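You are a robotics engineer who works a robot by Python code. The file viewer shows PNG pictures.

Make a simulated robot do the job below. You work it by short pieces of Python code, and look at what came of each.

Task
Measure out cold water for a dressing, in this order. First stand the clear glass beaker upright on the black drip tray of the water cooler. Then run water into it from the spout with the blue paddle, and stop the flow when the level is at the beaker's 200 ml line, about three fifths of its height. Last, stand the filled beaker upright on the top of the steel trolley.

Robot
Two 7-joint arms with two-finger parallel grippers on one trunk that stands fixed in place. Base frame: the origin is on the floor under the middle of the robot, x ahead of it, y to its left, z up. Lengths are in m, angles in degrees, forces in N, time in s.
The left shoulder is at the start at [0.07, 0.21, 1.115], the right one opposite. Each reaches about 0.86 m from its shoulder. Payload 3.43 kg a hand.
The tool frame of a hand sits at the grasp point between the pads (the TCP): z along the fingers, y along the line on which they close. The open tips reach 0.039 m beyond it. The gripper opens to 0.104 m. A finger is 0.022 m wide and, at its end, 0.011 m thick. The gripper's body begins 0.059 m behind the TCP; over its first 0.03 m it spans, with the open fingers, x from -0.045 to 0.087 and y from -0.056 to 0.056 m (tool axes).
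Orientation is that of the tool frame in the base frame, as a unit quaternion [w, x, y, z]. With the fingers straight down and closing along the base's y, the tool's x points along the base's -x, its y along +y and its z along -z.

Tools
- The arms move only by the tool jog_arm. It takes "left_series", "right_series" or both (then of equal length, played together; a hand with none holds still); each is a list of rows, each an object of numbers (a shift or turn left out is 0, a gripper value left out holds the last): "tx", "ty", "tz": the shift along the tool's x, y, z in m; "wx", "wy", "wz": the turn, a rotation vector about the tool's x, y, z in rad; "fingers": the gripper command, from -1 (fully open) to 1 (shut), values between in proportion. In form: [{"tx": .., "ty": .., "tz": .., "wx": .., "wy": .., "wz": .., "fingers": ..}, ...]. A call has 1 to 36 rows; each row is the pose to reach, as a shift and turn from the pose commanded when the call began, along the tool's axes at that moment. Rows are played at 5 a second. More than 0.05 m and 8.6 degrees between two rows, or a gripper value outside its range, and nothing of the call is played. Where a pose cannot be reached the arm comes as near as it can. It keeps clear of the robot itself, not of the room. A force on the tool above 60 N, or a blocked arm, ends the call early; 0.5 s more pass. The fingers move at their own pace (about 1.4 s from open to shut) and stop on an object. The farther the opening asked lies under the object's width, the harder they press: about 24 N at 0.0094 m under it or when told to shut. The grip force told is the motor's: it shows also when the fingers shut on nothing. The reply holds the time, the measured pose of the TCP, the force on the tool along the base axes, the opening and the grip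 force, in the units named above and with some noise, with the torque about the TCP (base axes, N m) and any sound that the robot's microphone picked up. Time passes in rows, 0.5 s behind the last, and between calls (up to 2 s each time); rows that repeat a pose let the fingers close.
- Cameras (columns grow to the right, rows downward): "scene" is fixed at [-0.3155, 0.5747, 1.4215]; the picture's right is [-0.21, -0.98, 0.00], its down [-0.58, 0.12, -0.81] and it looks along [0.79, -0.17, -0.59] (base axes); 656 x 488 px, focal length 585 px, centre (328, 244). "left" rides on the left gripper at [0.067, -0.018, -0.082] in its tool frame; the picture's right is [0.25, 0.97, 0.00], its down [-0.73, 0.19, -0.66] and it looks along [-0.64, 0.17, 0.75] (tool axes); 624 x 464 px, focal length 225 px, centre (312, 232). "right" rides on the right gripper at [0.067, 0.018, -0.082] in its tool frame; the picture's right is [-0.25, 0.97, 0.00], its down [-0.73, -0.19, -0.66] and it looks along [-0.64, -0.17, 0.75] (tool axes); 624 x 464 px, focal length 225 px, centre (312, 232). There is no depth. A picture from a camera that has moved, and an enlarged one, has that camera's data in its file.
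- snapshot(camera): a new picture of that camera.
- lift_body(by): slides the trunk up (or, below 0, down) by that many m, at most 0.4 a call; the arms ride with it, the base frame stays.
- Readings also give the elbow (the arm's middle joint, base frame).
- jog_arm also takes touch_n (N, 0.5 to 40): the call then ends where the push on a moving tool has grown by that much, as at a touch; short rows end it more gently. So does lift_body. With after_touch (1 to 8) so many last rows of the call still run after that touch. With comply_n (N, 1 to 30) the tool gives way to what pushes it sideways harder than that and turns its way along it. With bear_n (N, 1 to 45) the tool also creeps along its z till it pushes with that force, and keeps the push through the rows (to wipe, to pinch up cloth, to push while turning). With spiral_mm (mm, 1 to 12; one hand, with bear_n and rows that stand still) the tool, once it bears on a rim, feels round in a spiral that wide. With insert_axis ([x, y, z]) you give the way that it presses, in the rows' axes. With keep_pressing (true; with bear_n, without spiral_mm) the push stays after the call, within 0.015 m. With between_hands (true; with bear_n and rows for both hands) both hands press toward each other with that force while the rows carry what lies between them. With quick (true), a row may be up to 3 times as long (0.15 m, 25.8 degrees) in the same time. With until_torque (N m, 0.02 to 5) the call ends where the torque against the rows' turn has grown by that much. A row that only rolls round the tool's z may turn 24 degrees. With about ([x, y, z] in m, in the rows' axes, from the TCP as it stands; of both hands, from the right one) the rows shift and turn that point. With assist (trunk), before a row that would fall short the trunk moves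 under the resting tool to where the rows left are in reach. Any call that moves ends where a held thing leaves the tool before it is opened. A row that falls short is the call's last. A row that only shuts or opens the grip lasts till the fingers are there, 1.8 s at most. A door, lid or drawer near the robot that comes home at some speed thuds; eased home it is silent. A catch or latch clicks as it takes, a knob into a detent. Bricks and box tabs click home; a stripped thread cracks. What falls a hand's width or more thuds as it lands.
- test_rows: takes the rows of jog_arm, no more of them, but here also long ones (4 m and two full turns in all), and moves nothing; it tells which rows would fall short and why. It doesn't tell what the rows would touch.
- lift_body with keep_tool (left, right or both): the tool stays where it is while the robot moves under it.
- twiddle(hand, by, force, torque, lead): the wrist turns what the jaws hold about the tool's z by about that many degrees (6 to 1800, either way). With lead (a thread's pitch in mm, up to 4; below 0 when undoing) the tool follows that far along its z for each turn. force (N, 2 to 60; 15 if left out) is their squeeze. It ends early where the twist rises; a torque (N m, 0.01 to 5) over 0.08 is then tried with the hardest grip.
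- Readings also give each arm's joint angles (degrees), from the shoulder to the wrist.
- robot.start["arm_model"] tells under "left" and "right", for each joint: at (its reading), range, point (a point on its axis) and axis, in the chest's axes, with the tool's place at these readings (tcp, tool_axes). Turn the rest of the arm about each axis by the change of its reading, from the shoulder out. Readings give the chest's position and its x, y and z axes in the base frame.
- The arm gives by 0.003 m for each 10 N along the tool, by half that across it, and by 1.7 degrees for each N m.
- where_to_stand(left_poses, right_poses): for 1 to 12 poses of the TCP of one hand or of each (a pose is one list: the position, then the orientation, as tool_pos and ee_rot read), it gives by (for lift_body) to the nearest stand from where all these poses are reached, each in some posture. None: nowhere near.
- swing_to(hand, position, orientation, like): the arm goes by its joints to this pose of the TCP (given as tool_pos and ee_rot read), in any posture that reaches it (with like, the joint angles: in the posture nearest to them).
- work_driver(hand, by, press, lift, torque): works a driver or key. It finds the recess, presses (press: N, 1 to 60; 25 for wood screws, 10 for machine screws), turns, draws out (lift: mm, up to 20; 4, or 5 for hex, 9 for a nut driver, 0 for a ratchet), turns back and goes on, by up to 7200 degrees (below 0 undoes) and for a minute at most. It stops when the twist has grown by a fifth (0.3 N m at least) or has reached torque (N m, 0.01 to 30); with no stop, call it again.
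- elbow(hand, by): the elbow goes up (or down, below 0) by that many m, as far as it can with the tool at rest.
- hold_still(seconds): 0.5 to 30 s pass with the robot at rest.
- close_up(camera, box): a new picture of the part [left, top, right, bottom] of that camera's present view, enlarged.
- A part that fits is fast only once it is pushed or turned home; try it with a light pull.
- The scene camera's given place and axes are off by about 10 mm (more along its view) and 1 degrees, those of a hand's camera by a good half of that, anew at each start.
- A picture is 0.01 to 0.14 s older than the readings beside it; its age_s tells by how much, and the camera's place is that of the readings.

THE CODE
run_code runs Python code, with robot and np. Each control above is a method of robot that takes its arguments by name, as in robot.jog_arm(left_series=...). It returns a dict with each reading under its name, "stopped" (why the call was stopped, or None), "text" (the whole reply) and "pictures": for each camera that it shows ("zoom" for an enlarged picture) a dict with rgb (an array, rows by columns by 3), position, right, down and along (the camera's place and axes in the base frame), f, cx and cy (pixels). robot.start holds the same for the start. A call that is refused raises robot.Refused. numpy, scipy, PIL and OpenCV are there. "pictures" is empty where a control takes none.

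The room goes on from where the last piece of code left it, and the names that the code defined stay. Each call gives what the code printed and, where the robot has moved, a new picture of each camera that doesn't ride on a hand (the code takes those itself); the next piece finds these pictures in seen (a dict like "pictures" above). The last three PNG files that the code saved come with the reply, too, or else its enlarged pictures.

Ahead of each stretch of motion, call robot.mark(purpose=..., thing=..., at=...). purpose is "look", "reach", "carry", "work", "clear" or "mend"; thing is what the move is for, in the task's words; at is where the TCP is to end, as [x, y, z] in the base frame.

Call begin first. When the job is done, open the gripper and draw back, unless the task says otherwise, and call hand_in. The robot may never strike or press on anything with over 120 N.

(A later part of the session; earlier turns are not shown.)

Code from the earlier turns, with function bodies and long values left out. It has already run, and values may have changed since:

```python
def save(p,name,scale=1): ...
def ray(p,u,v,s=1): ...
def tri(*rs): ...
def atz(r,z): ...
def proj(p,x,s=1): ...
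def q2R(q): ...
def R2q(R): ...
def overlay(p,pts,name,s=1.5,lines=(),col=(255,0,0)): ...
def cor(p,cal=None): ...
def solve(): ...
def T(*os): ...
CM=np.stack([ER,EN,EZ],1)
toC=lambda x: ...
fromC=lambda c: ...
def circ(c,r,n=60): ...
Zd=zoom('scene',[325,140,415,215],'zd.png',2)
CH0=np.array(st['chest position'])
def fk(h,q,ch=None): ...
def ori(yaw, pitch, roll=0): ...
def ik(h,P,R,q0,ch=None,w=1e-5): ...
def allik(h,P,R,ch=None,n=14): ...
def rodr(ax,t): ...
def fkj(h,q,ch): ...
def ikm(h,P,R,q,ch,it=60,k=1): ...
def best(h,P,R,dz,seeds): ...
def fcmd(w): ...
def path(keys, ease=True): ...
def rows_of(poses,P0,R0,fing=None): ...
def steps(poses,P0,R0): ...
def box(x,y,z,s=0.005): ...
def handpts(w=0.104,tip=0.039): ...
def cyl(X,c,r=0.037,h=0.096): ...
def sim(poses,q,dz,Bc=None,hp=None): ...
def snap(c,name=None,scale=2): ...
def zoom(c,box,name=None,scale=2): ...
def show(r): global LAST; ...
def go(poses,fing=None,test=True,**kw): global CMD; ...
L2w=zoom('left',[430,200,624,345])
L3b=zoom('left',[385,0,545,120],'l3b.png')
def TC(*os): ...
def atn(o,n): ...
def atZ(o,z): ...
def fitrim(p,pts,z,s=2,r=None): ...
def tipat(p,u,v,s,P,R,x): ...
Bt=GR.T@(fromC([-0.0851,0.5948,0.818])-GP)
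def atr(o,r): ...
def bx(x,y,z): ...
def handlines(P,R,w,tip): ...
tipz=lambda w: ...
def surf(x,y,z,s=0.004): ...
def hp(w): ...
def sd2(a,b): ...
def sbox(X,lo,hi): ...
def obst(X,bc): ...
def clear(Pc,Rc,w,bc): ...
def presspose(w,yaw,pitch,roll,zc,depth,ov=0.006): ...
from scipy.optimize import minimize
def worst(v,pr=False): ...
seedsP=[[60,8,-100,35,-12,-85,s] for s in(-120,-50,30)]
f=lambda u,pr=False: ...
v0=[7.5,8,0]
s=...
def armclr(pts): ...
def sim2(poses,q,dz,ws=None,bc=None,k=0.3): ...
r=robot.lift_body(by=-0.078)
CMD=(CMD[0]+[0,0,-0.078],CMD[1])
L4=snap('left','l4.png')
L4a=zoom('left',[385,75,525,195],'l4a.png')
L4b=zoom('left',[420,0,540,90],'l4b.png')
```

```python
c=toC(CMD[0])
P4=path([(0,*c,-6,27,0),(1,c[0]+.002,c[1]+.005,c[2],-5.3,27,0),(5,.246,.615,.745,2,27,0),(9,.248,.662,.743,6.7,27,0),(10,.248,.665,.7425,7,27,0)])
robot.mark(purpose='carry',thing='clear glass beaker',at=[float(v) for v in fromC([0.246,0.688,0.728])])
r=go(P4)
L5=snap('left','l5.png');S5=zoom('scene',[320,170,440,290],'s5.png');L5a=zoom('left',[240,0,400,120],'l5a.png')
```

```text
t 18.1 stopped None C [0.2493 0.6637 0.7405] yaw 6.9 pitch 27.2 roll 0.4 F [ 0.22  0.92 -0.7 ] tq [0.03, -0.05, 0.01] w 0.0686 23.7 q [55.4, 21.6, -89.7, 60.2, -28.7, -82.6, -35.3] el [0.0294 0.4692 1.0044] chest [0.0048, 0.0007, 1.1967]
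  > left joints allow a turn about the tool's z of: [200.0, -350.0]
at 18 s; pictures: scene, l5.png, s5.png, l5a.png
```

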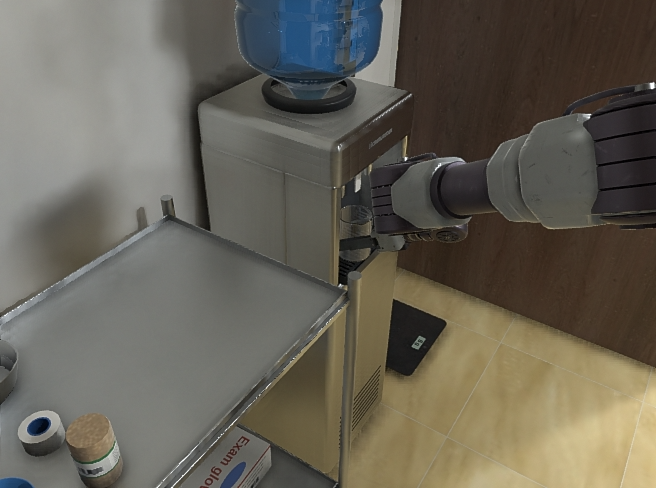

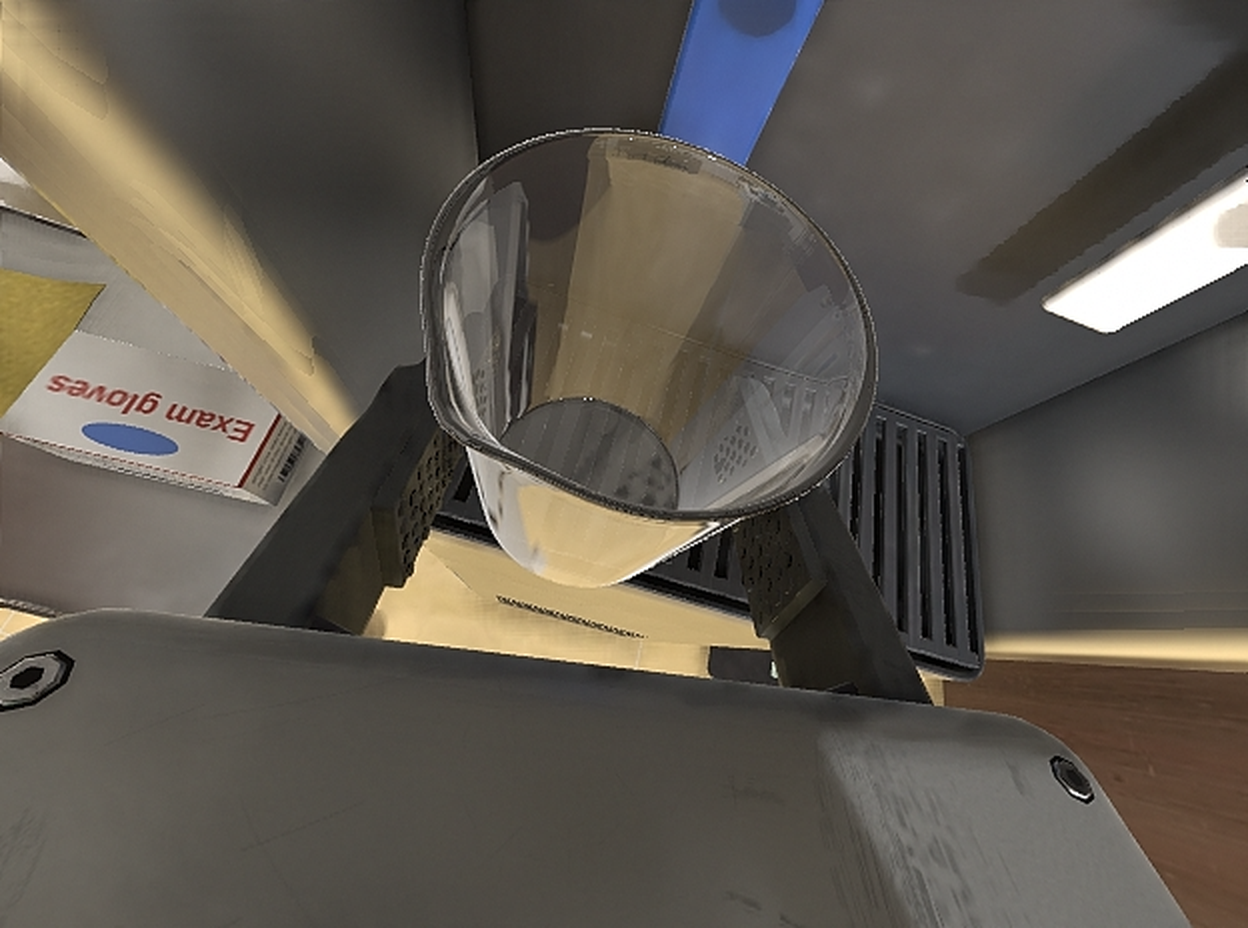

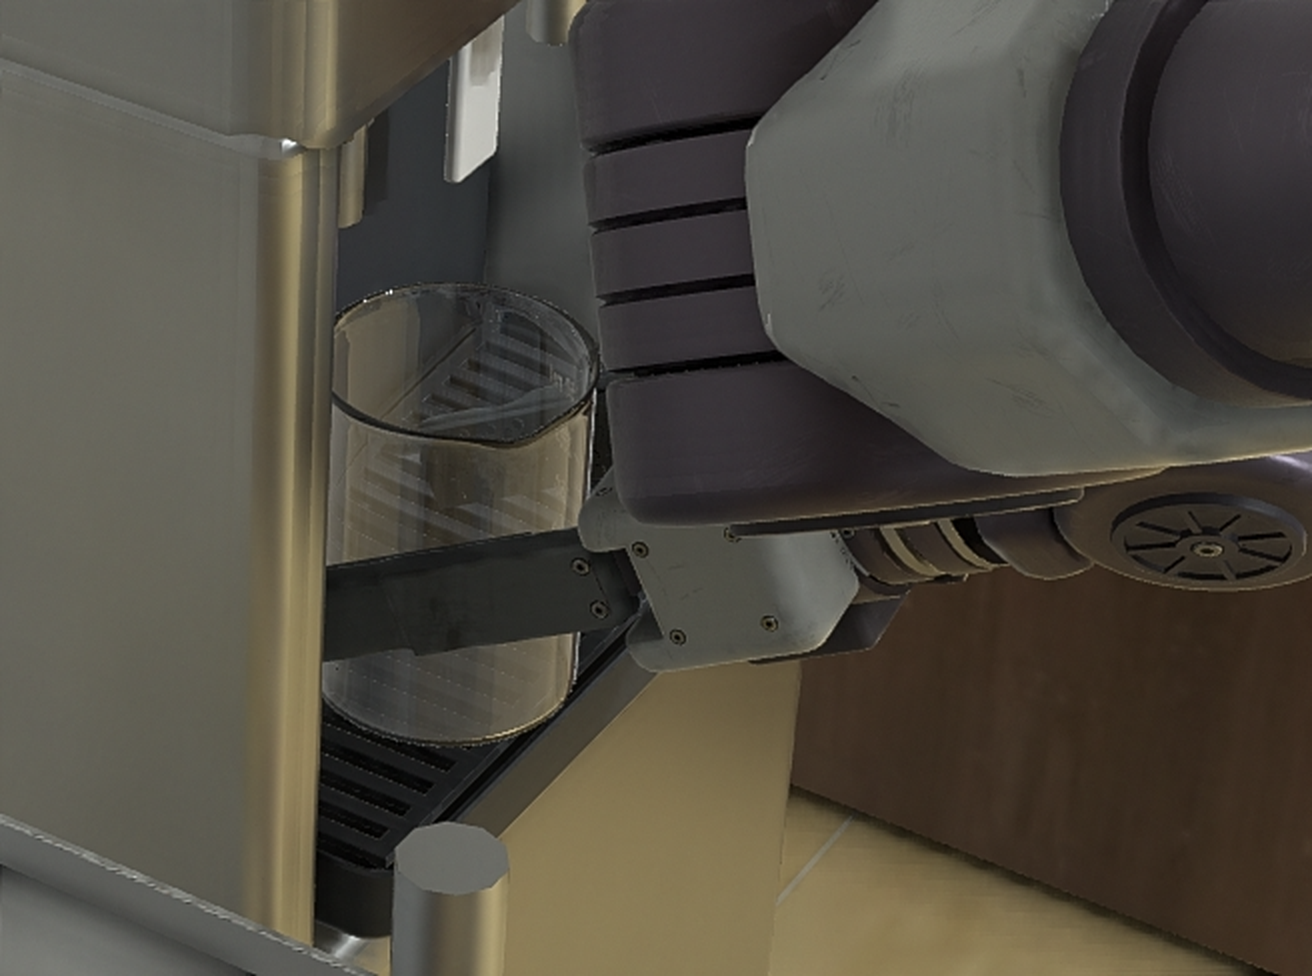

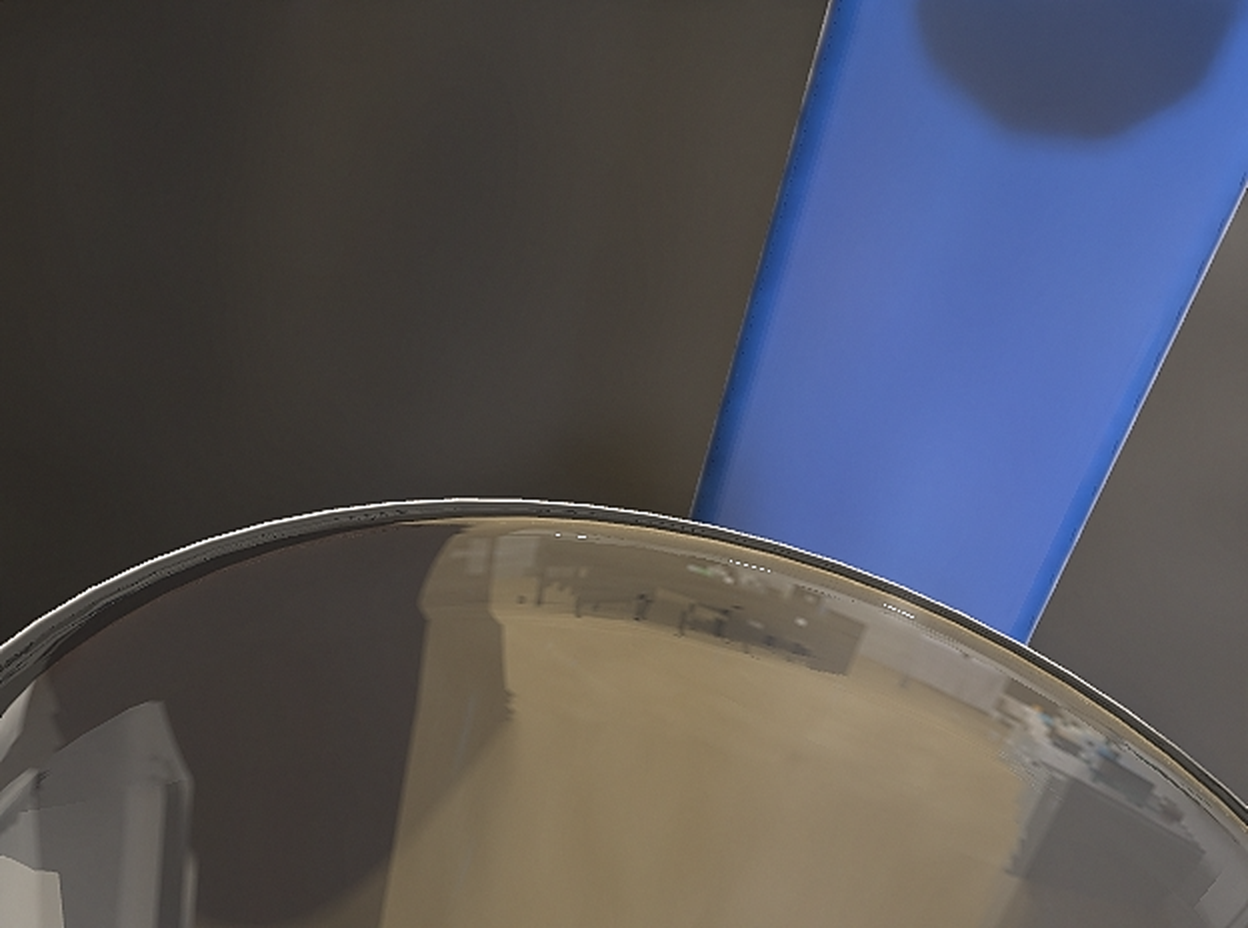

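```python
print('wpad BR',TC((L3b,296,849,2),(L5,1110,334,2)),TC((L4b,688,288,2),(L5,1110,334,2)))
print('wpad BL',TC((L3b,162,820,2),(L5,1042,308,2)),TC((L4b,452,215,2),(L5,1042,308,2)))
print('tray fb',TC((L4a,580,284,2),(L5,964,436,2)),'grid ff',TC((L4a,716,833,2),(L5,977,666,2)))
for n in (.728,.732,.736): print(n,[atn((L5a,*u,2),n) for u in[(691,515),(829,2),(1028,645),(1247,190)]])
Pn=np.array(LAST['left_tool_pos']);Rn=q2R(LAST['left_ee_rot']);Bn=Pn+Rn@Bt;print('beaker',toC(Bn))
print('scene rim',fitrim(S5,[(440,282),(520,295),(580,330),(598,370),(340,320),(380,293),(340,398),(400,432)],Bn[2]+.096))
print('scene spout',atr((Zd,267,727,2),0.25))
print('tray front edge',atZ((L5,450,522,2),0.679),atZ((L5,720,602,2),0.679))
```

```text
wpad BR (array([0.367 , 0.7245, 0.7683]), [0.0008, 0.0008]) (array([0.3677, 0.7257, 0.7683]), [0.0002, 0.0002])
wpad BL (array([0.3458, 0.7243, 0.7682]), [0.0008, 0.0008]) (array([0.3465, 0.7257, 0.768 ]), [0.0002, 0.0002])
tray fb (array([0.4259, 0.7586, 0.674 ]), [0.0007, 0.0007]) grid ff (array([0.4191, 0.6491, 0.6776]), [0.0002, 0.0002])
0.728 [array([0.2384, 0.728 , 0.7711]), array([0.2381, 0.728 , 0.7947]), array([0.26  , 0.728 , 0.7715]), array([0.2599, 0.728 , 0.7946])]
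0.732 [array([0.2383, 0.732 , 0.7687]), array([0.238 , 0.732 , 0.7931]), array([0.2607, 0.732 , 0.7691]), array([0.2605, 0.732 , 0.7931])]
0.736 [array([0.2381, 0.736 , 0.7663]), array([0.2378, 0.736 , 0.7916]), array([0.2613, 0.736 , 0.7667]), array([0.2612, 0.736 , 0.7915])]
beaker [0.2494 0.6701 0.6891]
scene rim (array([0.2472, 0.6723, 0.7851]), np.float64(0.0347), np.float64(0.0013))
scene spout [0.25   0.7116 0.8129]
tray front edge [0.2093 0.6467 0.679 ] [0.3084 0.6456 0.679 ]
at 18 s; pictures: none, as the robot has not moved
```

```python
R7=ori(7,26.8,-0.0)
P5=[(fromC(c),R7) for c in [(.2475,.670,.7412),(.247,.675,.7395),(.2467,.679,.737),(.2465,.681,.734),(.2465,.6812,.7315),(.2465,.6812,.7295),(.2465,.6812,.7278),(.2465,.6812,.726),(.2465,.6812,.7243),(.2465,.6812,.7225)]]
robot.mark(purpose='carry',thing='clear glass beaker',at=[float(v) for v in fromC([0.247,0.681,0.728])])
r=go(P5,touch_n=2.5)
L6=snap('left','l6.png');S6=zoom('scene',[320,170,440,290],'s6.png')
```

```text
t 20.4 stopped stopped in row 9 (left hand): the force on the tool changed by as much as was asked; the commanded pose now lies on the row's line, as far along as the tool got C [0.2473 0.6807 0.7274] yaw 7.3 pitch 26.7 roll 0.1 F [ 0.07 -0.07 -1.1 ] tq [-0.02, 0.0, -0.03] w 0.0686 24.1 q [56.0, 19.8, -93.5, 53.6, -25.5, -77.8, -35.4] el [0.04   0.4632 1.0023] chest [0.005, 0.0008, 1.1967]
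  > left joints allow a turn about the tool's z of: [200.0, -350.0]
  > stopped in row 9 (left hand): the force on the tool changed by as much as was asked; the commanded pose now lies on the row's line, as far along as the tool got
at 20 s; pictures: scene, l6.png, s6.png
```

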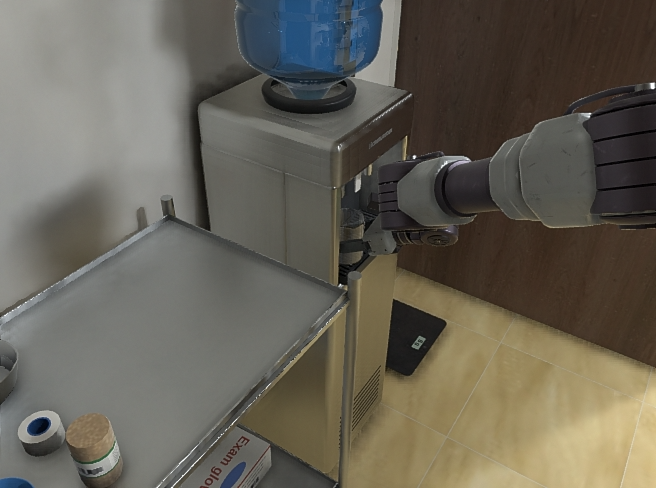

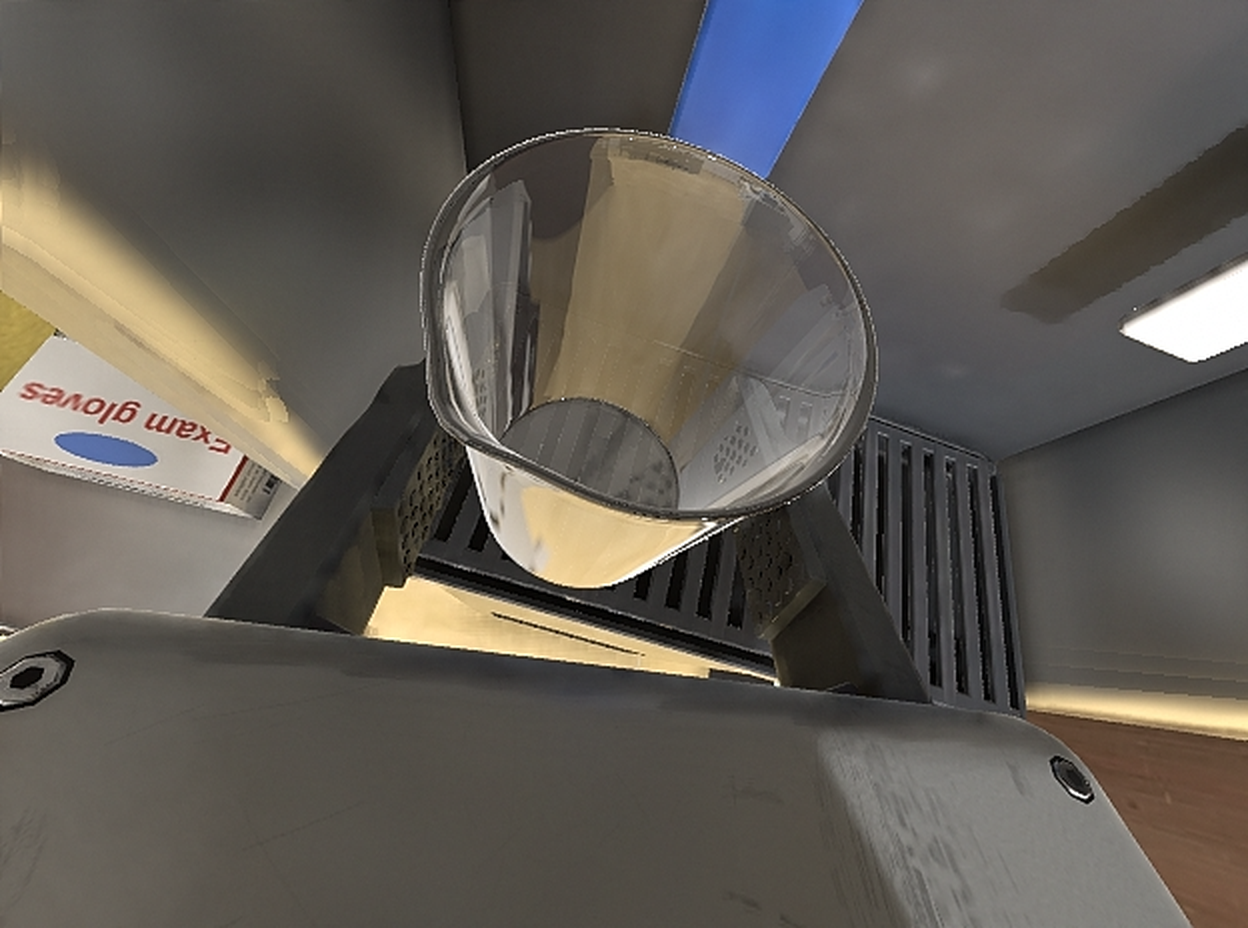

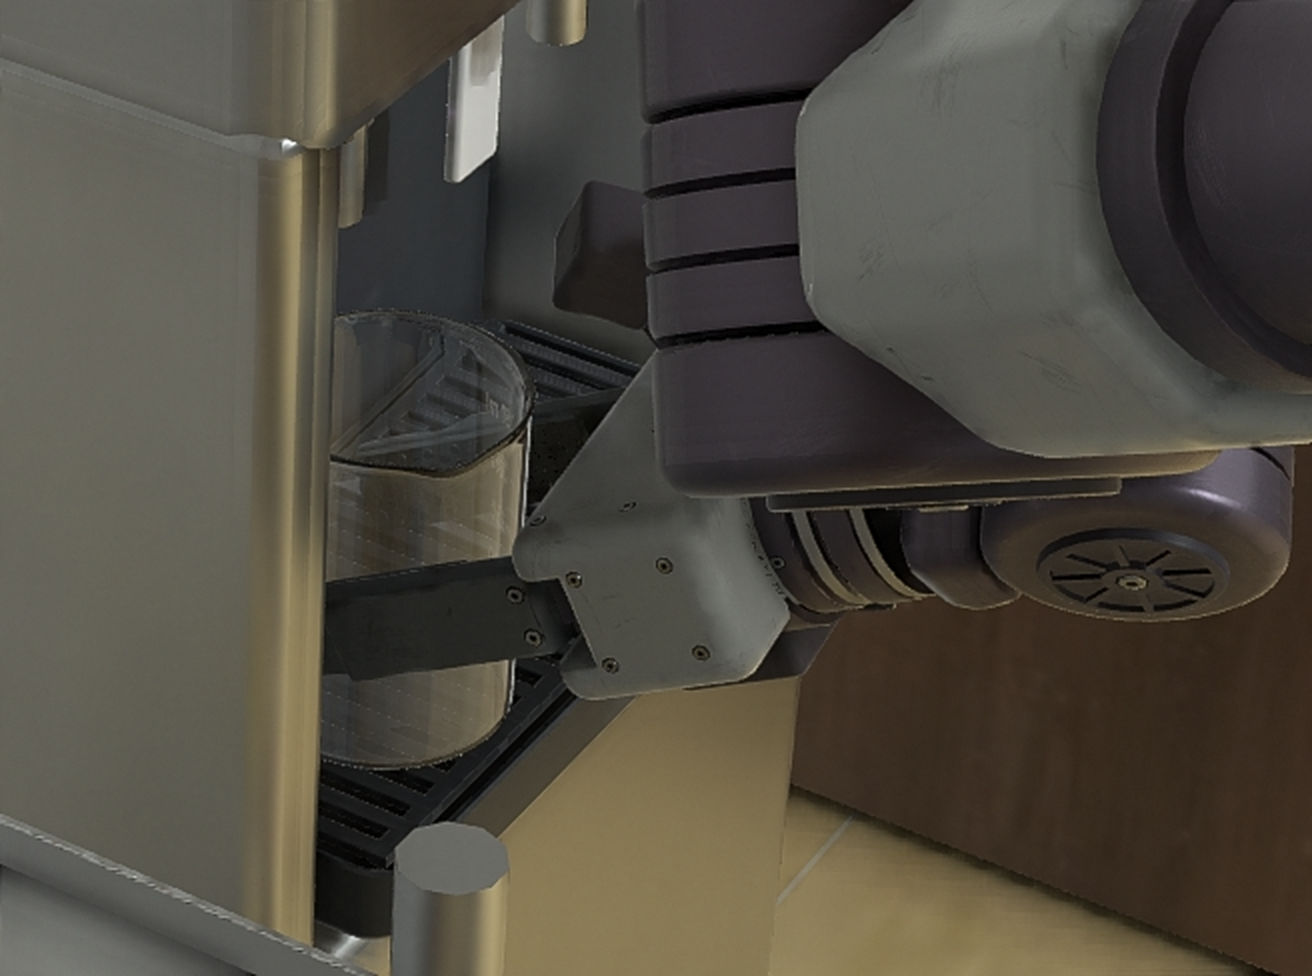

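```python
TP=np.array(LAST['left_tool_pos']);TR=q2R(LAST['left_ee_rot']);BT=TP+TR@Bt;BC=toC(BT);print(BC)
RIMZ=0.7725
def obst(X,bc):
    r,n,z=X.T
    return {'beaker':sd2(np.hypot(r-bc[0],n-bc[1])-np.where(z>.762,.0365,.035),z-RIMZ),'lip':np.linalg.norm(X-[bc[0]-.021,bc[1]-.030,.769],axis=1)-.005,'stream':sd2(np.hypot(r-.249,n-.706)-.004,z-.813),
     'bspout':sd2(np.hypot(r-.249,n-.706)-.009,np.abs(z-.832)-.019),'wspout':sd2(np.hypot(r-.357,n-.706)-.009,np.abs(z-.832)-.019),
     'bvalve':sd2(np.hypot(r-.249,z-.849)-.013,.697-n),'wvalve':sd2(np.hypot(r-.357,z-.849)-.013,.697-n),
     'wpad':sbox(X,[.345,.725,.766],[.369,.733,.838]),'back':.759-n,'left':sd2(r-.179,.648-n),'right':sd2(.426-r,.648-n),'ceil':sd2(.892-z,.646-n),'tray':sd2(z-.677,.645-n)}
def presspose(w,yaw,pitch,roll,zc,depth,ov=0.006):
    Rc=CM.T@ori(yaw,pitch,roll)
    c=np.array([[x,-(w/2+y),tipz(w)] for x in(-.0105,.0105) for y in(0,.011)])@Rc.T
    i=c[:,0].argmin();mid=c.mean(0)
    return np.array([.260-ov-c[i,0],.726+depth-c[i,1]-ov*max(0,np.tan(np.radians(yaw))),zc-mid[2]]),Rc
W=0.084
for a in [(20,8,72,.793),(22,8,75,.793),(25,6,76,.793)]:
  for d in (0,.011):
    P,R=presspose(W,*a,d,.007);print(a,d,P.round(4),[(k,round(float(x)*1000)) for k,x in sorted(clear(P,R,W,BC).items(),key=lambda x:x[1])[:8]])
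  for dz in (0,-.03): print('    ',dz,best('left',fromC(P),CM@R,dz,seedsP))
c=toC(TP)
P6=path([(0,*c,7.3,26.7,0),(1,c[0]+.0006,c[1]-.005,c[2]+.001,7.3,26.4,0),(4,.254,.635,.745,8,22,2),(8,.283,.615,.758,10,16,33),(12,.305,.628,.757,11,11,64),(14,.308,.634,.756,11,10,72)])
print(steps(P6,TP,TR).max(0))
q=sim2(P6,LAST['left_joint angles'],0.083,[W]*len(P6),BC,k=0)
print(robot.test_rows(left_series=rows_of(P6,*CMD))['text'])
```

```text
[0.2475 0.6875 0.676 ]
(20, 8, 72, 0.793) 0 [0.2913 0.6954 0.7529] [('Lf-stream', 5), ('Rf-beaker', 11), ('Lf-beaker', 12), ('Lf-bspout', 12), ('Rf-tray', 18), ('cam-right', 21), ('Lf-back', 28), ('body-tray', 28)]
(20, 8, 72, 0.793) 0.011 [0.2913 0.7064 0.7529] [('Lf-stream', 7), ('Lf-bspout', 12), ('Lf-beaker', 14), ('Rf-beaker', 14), ('Lf-back', 17), ('Rf-tray', 18), ('Rf-back', 18), ('body-beaker', 20)]
     0 m=24 [  61    3  -96   26   -7  -87 -126] el=[0.13 0.41 0.94]
     -0.03 m=22 [  65    8  -92   36  -23  -93 -115] el=[0.12 0.44 0.93]
(22, 8, 75, 0.793) 0 [0.29   0.6954 0.7522] [('Lf-stream', 6), ('Rf-beaker', 7), ('Lf-bspout', 12), ('Lf-beaker', 12), ('Rf-tray', 17), ('cam-right', 18), ('Lf-back', 27), ('body-tray', 28)]
(22, 8, 75, 0.793) 0.011 [0.29   0.7064 0.7522] [('Lf-stream', 8), ('Rf-beaker', 11), ('Lf-bspout', 11), ('Lf-beaker', 14), ('Lf-back', 16), ('Rf-tray', 17), ('cam-right', 18), ('Rf-back', 19)]
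     0 m=14 [  60   -1  -95   16   -3  -83 -133] el=[0.15 0.39 0.93]
     -0.03 m=22 [  64    6  -92   33  -19  -93 -121] el=[0.12 0.43 0.93]
(25, 6, 76, 0.793) 0 [0.29   0.6979 0.7506] [('Lf-stream', 6), ('Rf-beaker', 7), ('Lf-beaker', 13), ('Lf-bspout', 13), ('cam-right', 15), ('Rf-tray', 16), ('body-tray', 22), ('Rf-back', 26)]
(25, 6, 76, 0.793) 0.011 [0.29   0.7089 0.7506] [('Lf-stream', 9), ('Rf-beaker', 11), ('Lf-bspout', 13), ('Lf-beaker', 14), ('cam-right', 15), ('Rf-back', 15), ('Lf-back', 16), ('Rf-tray', 16)]
     0 none
     -0.03 m=16 [  62    0  -94   18   -4  -88 -134] el=[0.15 0.4  0.92]
[0.01787394 9.75845225]
1 [0.248 0.676 0.728] e=0.000 m=38 [ 56  19 -94  52 -25 -77 -35] [0.04 0.46 1.  ] (0.146, 0.14) [('Rf-beaker', 6), ('Lf-beaker', 8), ('Lf-left', 12)]
2 [0.249 0.664 0.732] e=0.000 m=34 [ 55  19 -93  55 -26 -81 -35] [0.04 0.46 1.  ] (0.146, 0.15) [('Rf-beaker', 6), ('Lf-beaker', 8), ('Lf-left', 13)]
3 [0.251 0.647 0.739] e=0.000 m=29 [ 55  19 -93  58 -27 -86 -34] [0.04 0.46 1.  ] (0.147, 0.164) [('Rf-beaker', 6), ('Lf-beaker', 9), ('Lf-left', 15)]
4 [0.254 0.635 0.745] e=0.000 m=25 [ 54  18 -92  60 -28 -90 -34] [0.04 0.46 0.99] (0.149, 0.175) [('Rf-beaker', 10), ('Lf-beaker', 11), ('Lf-left', 18)]
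5 [0.259 0.628 0.749] e=0.000 m=23 [ 54  17 -92  59 -30 -92 -36] [0.05 0.45 0.99] (0.154, 0.183) [('Lf-beaker', 10), ('Lf-lip', 15), ('Rf-beaker', 18)]
6 [0.267 0.621 0.754] e=0.000 m=22 [ 55  15 -92  57 -33 -93 -41] [0.06 0.44 0.99] (0.164, 0.19) [('Lf-lip', 3), ('Lf-beaker', 6), ('Rf-beaker', 29)]
7 [0.276 0.617 0.757] e=0.000 m=22 [ 55  12 -93  53 -37 -93 -47] [0.08 0.43 0.99] (0.177, 0.196) [('Lf-beaker', 3), ('Lf-lip', 4), ('Rf-beaker', 36)]
8 [0.283 0.615 0.758] e=0.000 m=22 [ 56   8 -94  48 -40 -93 -53] [0.1  0.42 1.  ] (0.191, 0.201) [('Lf-beaker', 4), ('Lf-lip', 9), ('Rf-tray', 35)]
9 [0.29  0.616 0.758] e=0.000 m=25 [ 57   5 -97  42 -41 -90 -58] [0.11 0.41 1.  ] (0.208, 0.204) [('Lf-beaker', 3), ('Lf-lip', 11), ('Rf-tray', 31)]
10 [0.296 0.62  0.758] e=0.000 m=24 [  57    1 -100   34  -41  -87  -66] [0.13 0.39 1.  ] (0.227, 0.208) [('Lf-beaker', 2), ('Lf-lip', 20), ('Rf-tray', 27)]
11 [0.302 0.624 0.757] e=0.000 m=21 [  57   -2 -104   27  -40  -82  -74] [0.14 0.37 1.  ] (0.244, 0.211) [('Lf-beaker', 7), ('Rf-tray', 24), ('Lf-lip', 31)]
12 [0.305 0.628 0.757] e=0.000 m=18 [  57   -5 -107   20  -36  -79  -82] [0.15 0.36 1.  ] (0.256, 0.209) [('Lf-beaker', 10), ('Rf-tray', 22), ('Rf-beaker', 35)]
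13 [0.307 0.631 0.757] e=0.000 m=14 [  56   -7 -108   16  -33  -77  -90] [0.15 0.35 0.99] (0.262, 0.207) [('Lf-beaker', 13), ('Rf-tray', 21), ('Rf-beaker', 32)]
14 [0.308 0.634 0.756] e=0.000 m=11 [  55   -8 -108   13  -29  -76  -97] [0.16 0.34 0.99] (0.265, 0.204) [('Lf-beaker', 14), ('Rf-tray', 20), ('Rf-beaker', 30)]
every row is in reach
at 20 s; pictures: scene
```

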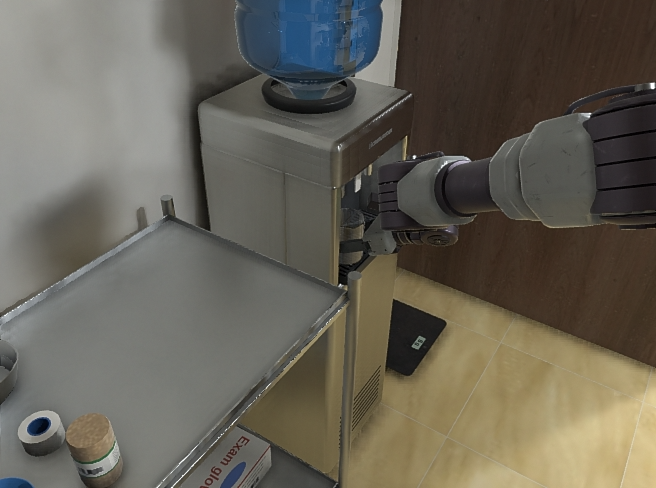

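```python
W=0.086
P6=path([(0,*c,7.3,26.7,0),(1,c[0]+.0009,c[1]-.005,c[2]+.001,7.3,26.5,0),(4,.2545,.630,.753,7.3,23,2),(8,.274,.607,.775,7,17,29),(12,.298,.613,.766,7,12,59),(15,.305,.622,.757,7,10,70)])
print(steps(P6,TP,TR).max(0))
q=sim2(P6,LAST['left_joint angles'],0.083,[W]*len(P6),BC,k=0)
print(robot.test_rows(left_series=rows_of(P6,*CMD))['text'])
q=ikm('left',*P6[-1],q,CH0+[0,0,-0.02],k=0);print(q[0].round(),toC(q[3][3]),armclr(q[3]))
```

```text
[0.02120204 8.6500831 ]
1 [0.248 0.676 0.728] e=0.000 m=38 [ 56  19 -94  52 -25 -77 -35] [0.04 0.46 1.  ] (0.147, 0.14) [('Rf-beaker', 7), ('Lf-beaker', 9), ('Lf-left', 11)]
2 [0.25  0.663 0.734] e=0.000 m=34 [ 55  20 -93  56 -26 -81 -35] [0.04 0.46 1.  ] (0.146, 0.15) [('Rf-beaker', 7), ('Lf-beaker', 9), ('Lf-left', 13)]
3 [0.252 0.644 0.744] e=0.000 m=28 [ 55  20 -91  61 -28 -87 -34] [0.04 0.46 1.  ] (0.146, 0.164) [('Rf-beaker', 8), ('Lf-beaker', 10), ('Lf-left', 15)]
4 [0.254 0.63  0.753] e=0.000 m=24 [ 54  20 -90  64 -30 -91 -35] [0.04 0.46 1.  ] (0.146, 0.176) [('Lf-beaker', 13), ('Rf-beaker', 14), ('Lf-left', 18)]
5 [0.258 0.622 0.76 ] e=0.000 m=21 [ 54  19 -90  65 -32 -94 -37] [0.04 0.46 1.  ] (0.149, 0.184) [('Lf-lip', 12), ('Lf-beaker', 14), ('Lf-left', 21)]
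6 [0.263 0.614 0.767] e=0.000 m=19 [ 54  18 -89  65 -35 -96 -41] [0.05 0.45 1.  ] (0.154, 0.191) [('Lf-lip', 9), ('Lf-beaker', 13), ('Lf-left', 27)]
7 [0.268 0.609 0.773] e=0.000 m=17 [ 55  17 -89  64 -39 -98 -46] [0.05 0.45 1.  ] (0.16, 0.196) [('Lf-lip', 14), ('Lf-beaker', 16), ('Lf-left', 33)]
8 [0.274 0.607 0.775] e=0.000 m=17 [ 55  15 -90  61 -42 -98 -50] [0.06 0.44 1.  ] (0.167, 0.2) [('Lf-lip', 17), ('Lf-beaker', 17), ('Lf-left', 40)]
9 [0.28  0.608 0.774] e=0.000 m=18 [ 56  12 -92  57 -44 -97 -55] [0.08 0.44 1.  ] (0.178, 0.203) [('Lf-beaker', 16), ('Lf-lip', 19), ('Rf-beaker', 44)]
10 [0.287 0.609 0.772] e=0.000 m=20 [ 57   9 -95  52 -46 -95 -60] [0.09 0.43 1.  ] (0.191, 0.206) [('Lf-beaker', 16), ('Lf-lip', 24), ('Rf-tray', 43)]
11 [0.293 0.611 0.769] e=0.000 m=23 [ 58   6 -98  46 -47 -92 -65] [0.11 0.41 1.  ] (0.206, 0.209) [('Lf-beaker', 17), ('Lf-lip', 31), ('Rf-tray', 37)]
12 [0.298 0.613 0.766] e=0.000 m=26 [  58    4 -101   41  -47  -89  -69] [0.12 0.4  1.  ] (0.219, 0.213) [('Lf-beaker', 18), ('Rf-tray', 32), ('Lf-lip', 37)]
13 [0.301 0.615 0.763] e=0.000 m=24 [  58    1 -104   37  -47  -87  -73] [0.13 0.39 1.  ] (0.228, 0.215) [('Lf-beaker', 18), ('Rf-tray', 28), ('Rf-beaker', 41)]
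14 [0.304 0.618 0.76 ] e=0.000 m=22 [  58   -1 -107   33  -45  -84  -77] [0.14 0.38 1.  ] (0.236, 0.217) [('Lf-beaker', 17), ('Rf-tray', 24), ('Rf-beaker', 38)]
15 [0.305 0.622 0.757] e=0.000 m=21 [  58   -2 -109   29  -43  -82  -81] [0.14 0.37 1.  ] (0.242, 0.218) [('Lf-beaker', 15), ('Rf-tray', 20), ('Rf-beaker', 36)]
every row is in reach
[  61.    7.  -79.   51.  -77. -106.  -68.] [0.1136 0.4299 0.9247] (0.154, 0.185)
at 20 s; pictures: scene
```

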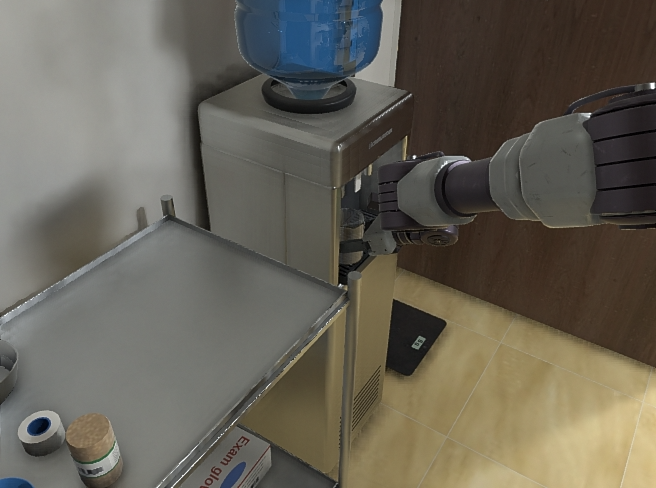

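```python
CMD=(fromC([.2465,.6812,.7274]),R7)
K6=[(0,*c,7.3,26.7,0),(1,c[0]+.0006,c[1]-.005,c[2]+.002,7.3,26.5,0),(4,.2538,.630,.754,7.3,23,2),(8,.273,.607,.777,7,17,28),(12,.297,.613,.768,7,12,57),(15,.305,.622,.758,7,10,70)]
P6=path(K6);print(steps(P6,*CMD).max(0))
robot.mark(purpose='clear',thing='clear glass beaker',at=[float(v) for v in P6[-1][0]])
r=go([CMD]+P6,fcmd(W))
L7=snap('left','l7.png');S7=zoom('scene',[320,170,440,290],'s7.png')
```

```text
[0.02103674 8.32882584]
t 25.2 stopped None C [0.3055 0.6217 0.7584] yaw 7.0 pitch 9.9 roll 68.0 F [-0.56  0.85 -0.5 ] tq [0.01, 0.0, -0.02] w 0.0865 0.1 q [58.1, -1.3, -107.7, 31.3, -44.7, -83.8, -79.9] el [0.1386 0.383  1.0024] chest [0.0048, 0.0014, 1.1966]
  > left joints allow a turn about the tool's z of: [100.0, -340.0]
at 25 s; pictures: scene, l7.png, s7.png
```

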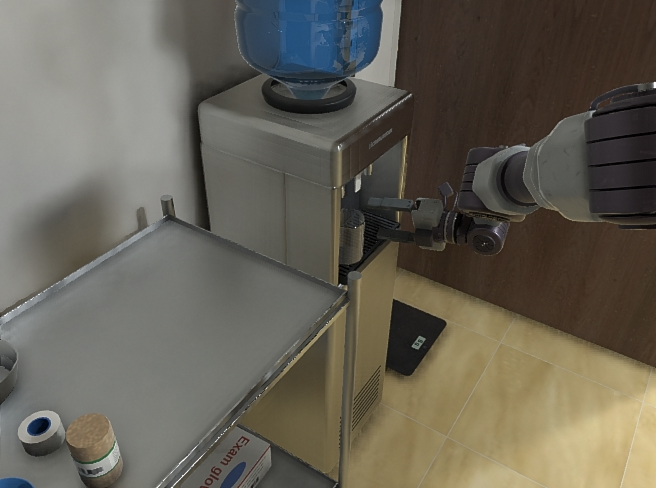

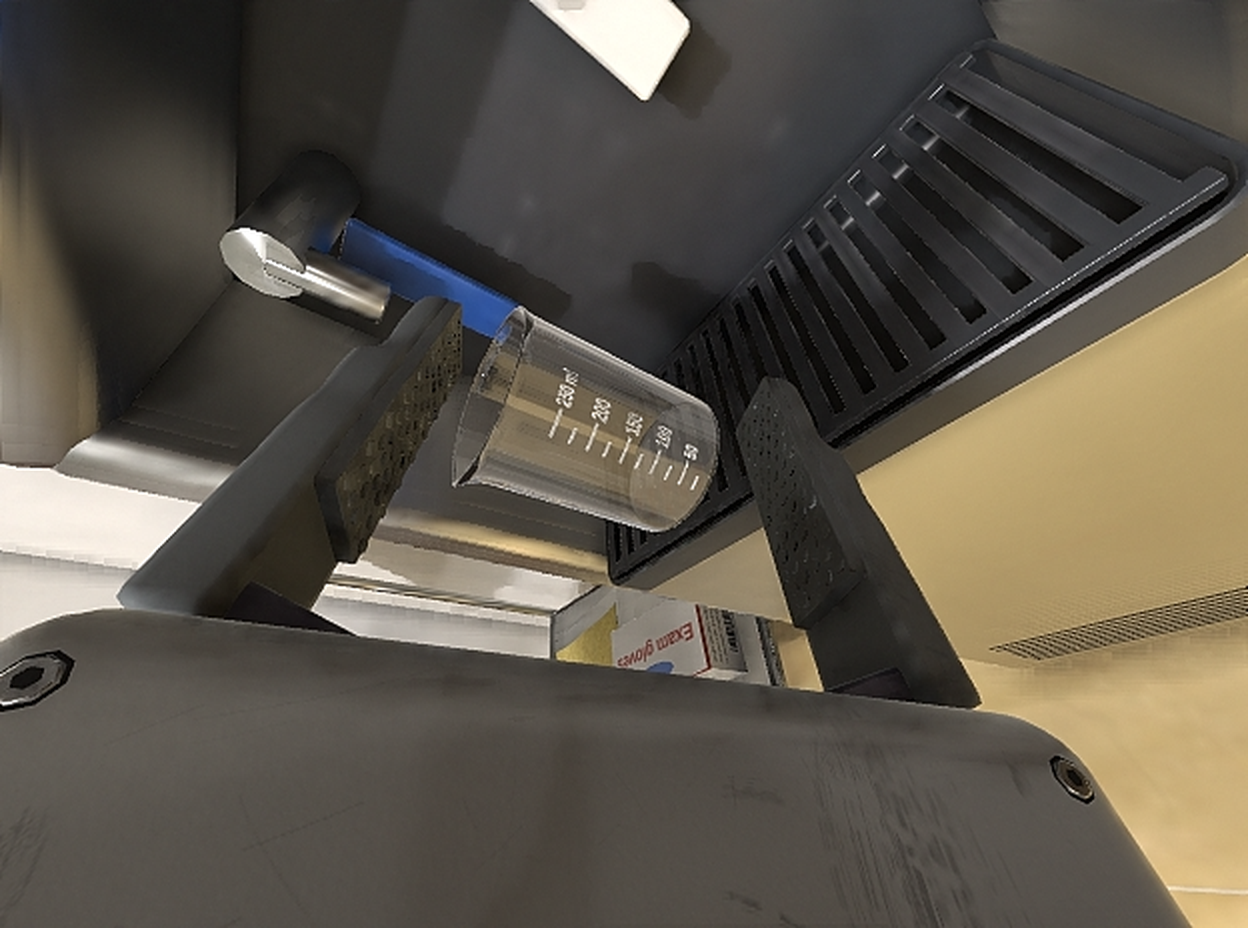

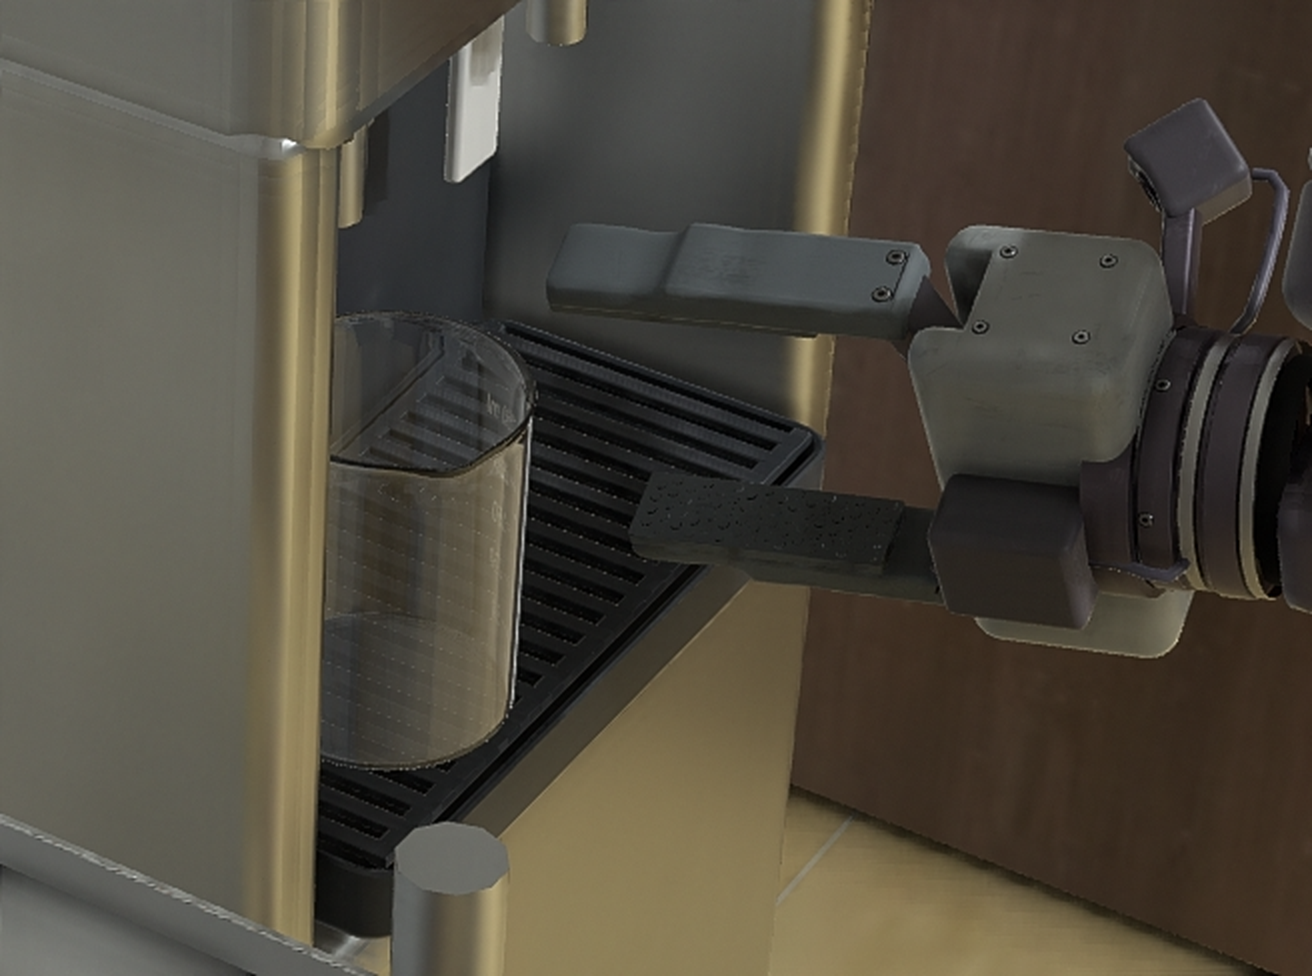

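```python
L7a=zoom('left',[100,70,300,220]);L7b=zoom('left',[210,140,390,275],'l7b.png')
def model():
    L=[circ(fromC([.249,.706,.815]),.009),circ(BT+[0,0,.096],.036),circ(BT,.035),fromC([[.249,.706,.815],[.249,.706,.68]])]
    return L+[fromC([[.238,.726,.836],[.238,.726,.768],[.26,.726,.768],[.26,.726,.836]])]
overlay(cor(L7a),[],'l7a.png',2,model())
Pn=np.array(LAST['left_tool_pos']);Rn=q2R(LAST['left_ee_rot'])
print('tips',tipat(L7,462,304,2,Pn,Rn,.011),tipat(L7,765,377,2,Pn,Rn,.011),tipz(.0865))
print('wpad BL',TC((L5,1042,308,2),(L7,645,102,2)),'BR',TC((L5,1110,334,2),(L7,693,24,2)))
robot.mark(purpose='reach',thing='blue paddle',at=[float(v) for v in fromC([.291,.695,.753])])
r=robot.lift_body(by=-0.095,keep_tool='left');show(r)
```

```text
tips [ 0.011  -0.0436  0.0357] [0.011  0.0451 0.0364] 0.033855
wpad BL (array([0.349, 0.728, 0.767]), [0.0003, 0.0003]) BR (array([0.3707, 0.7282, 0.7669]), [0.0, 0.0])
t 27.4 stopped None C [0.3048 0.6231 0.7596] yaw 7.2 pitch 10.0 roll 67.7 F [ 0.71 -0.29  0.5 ] tq [0.0, 0.0, 0.0] w 0.0865 0.1 q [59.9, 8.4, -79.4, 53.1, -72.8, -106.9, -72.1] el [0.1071 0.4326 0.9282] chest [0.0049, 0.0001, 1.101]
at 27 s; pictures: scene, l7b.png, l7a.png
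```

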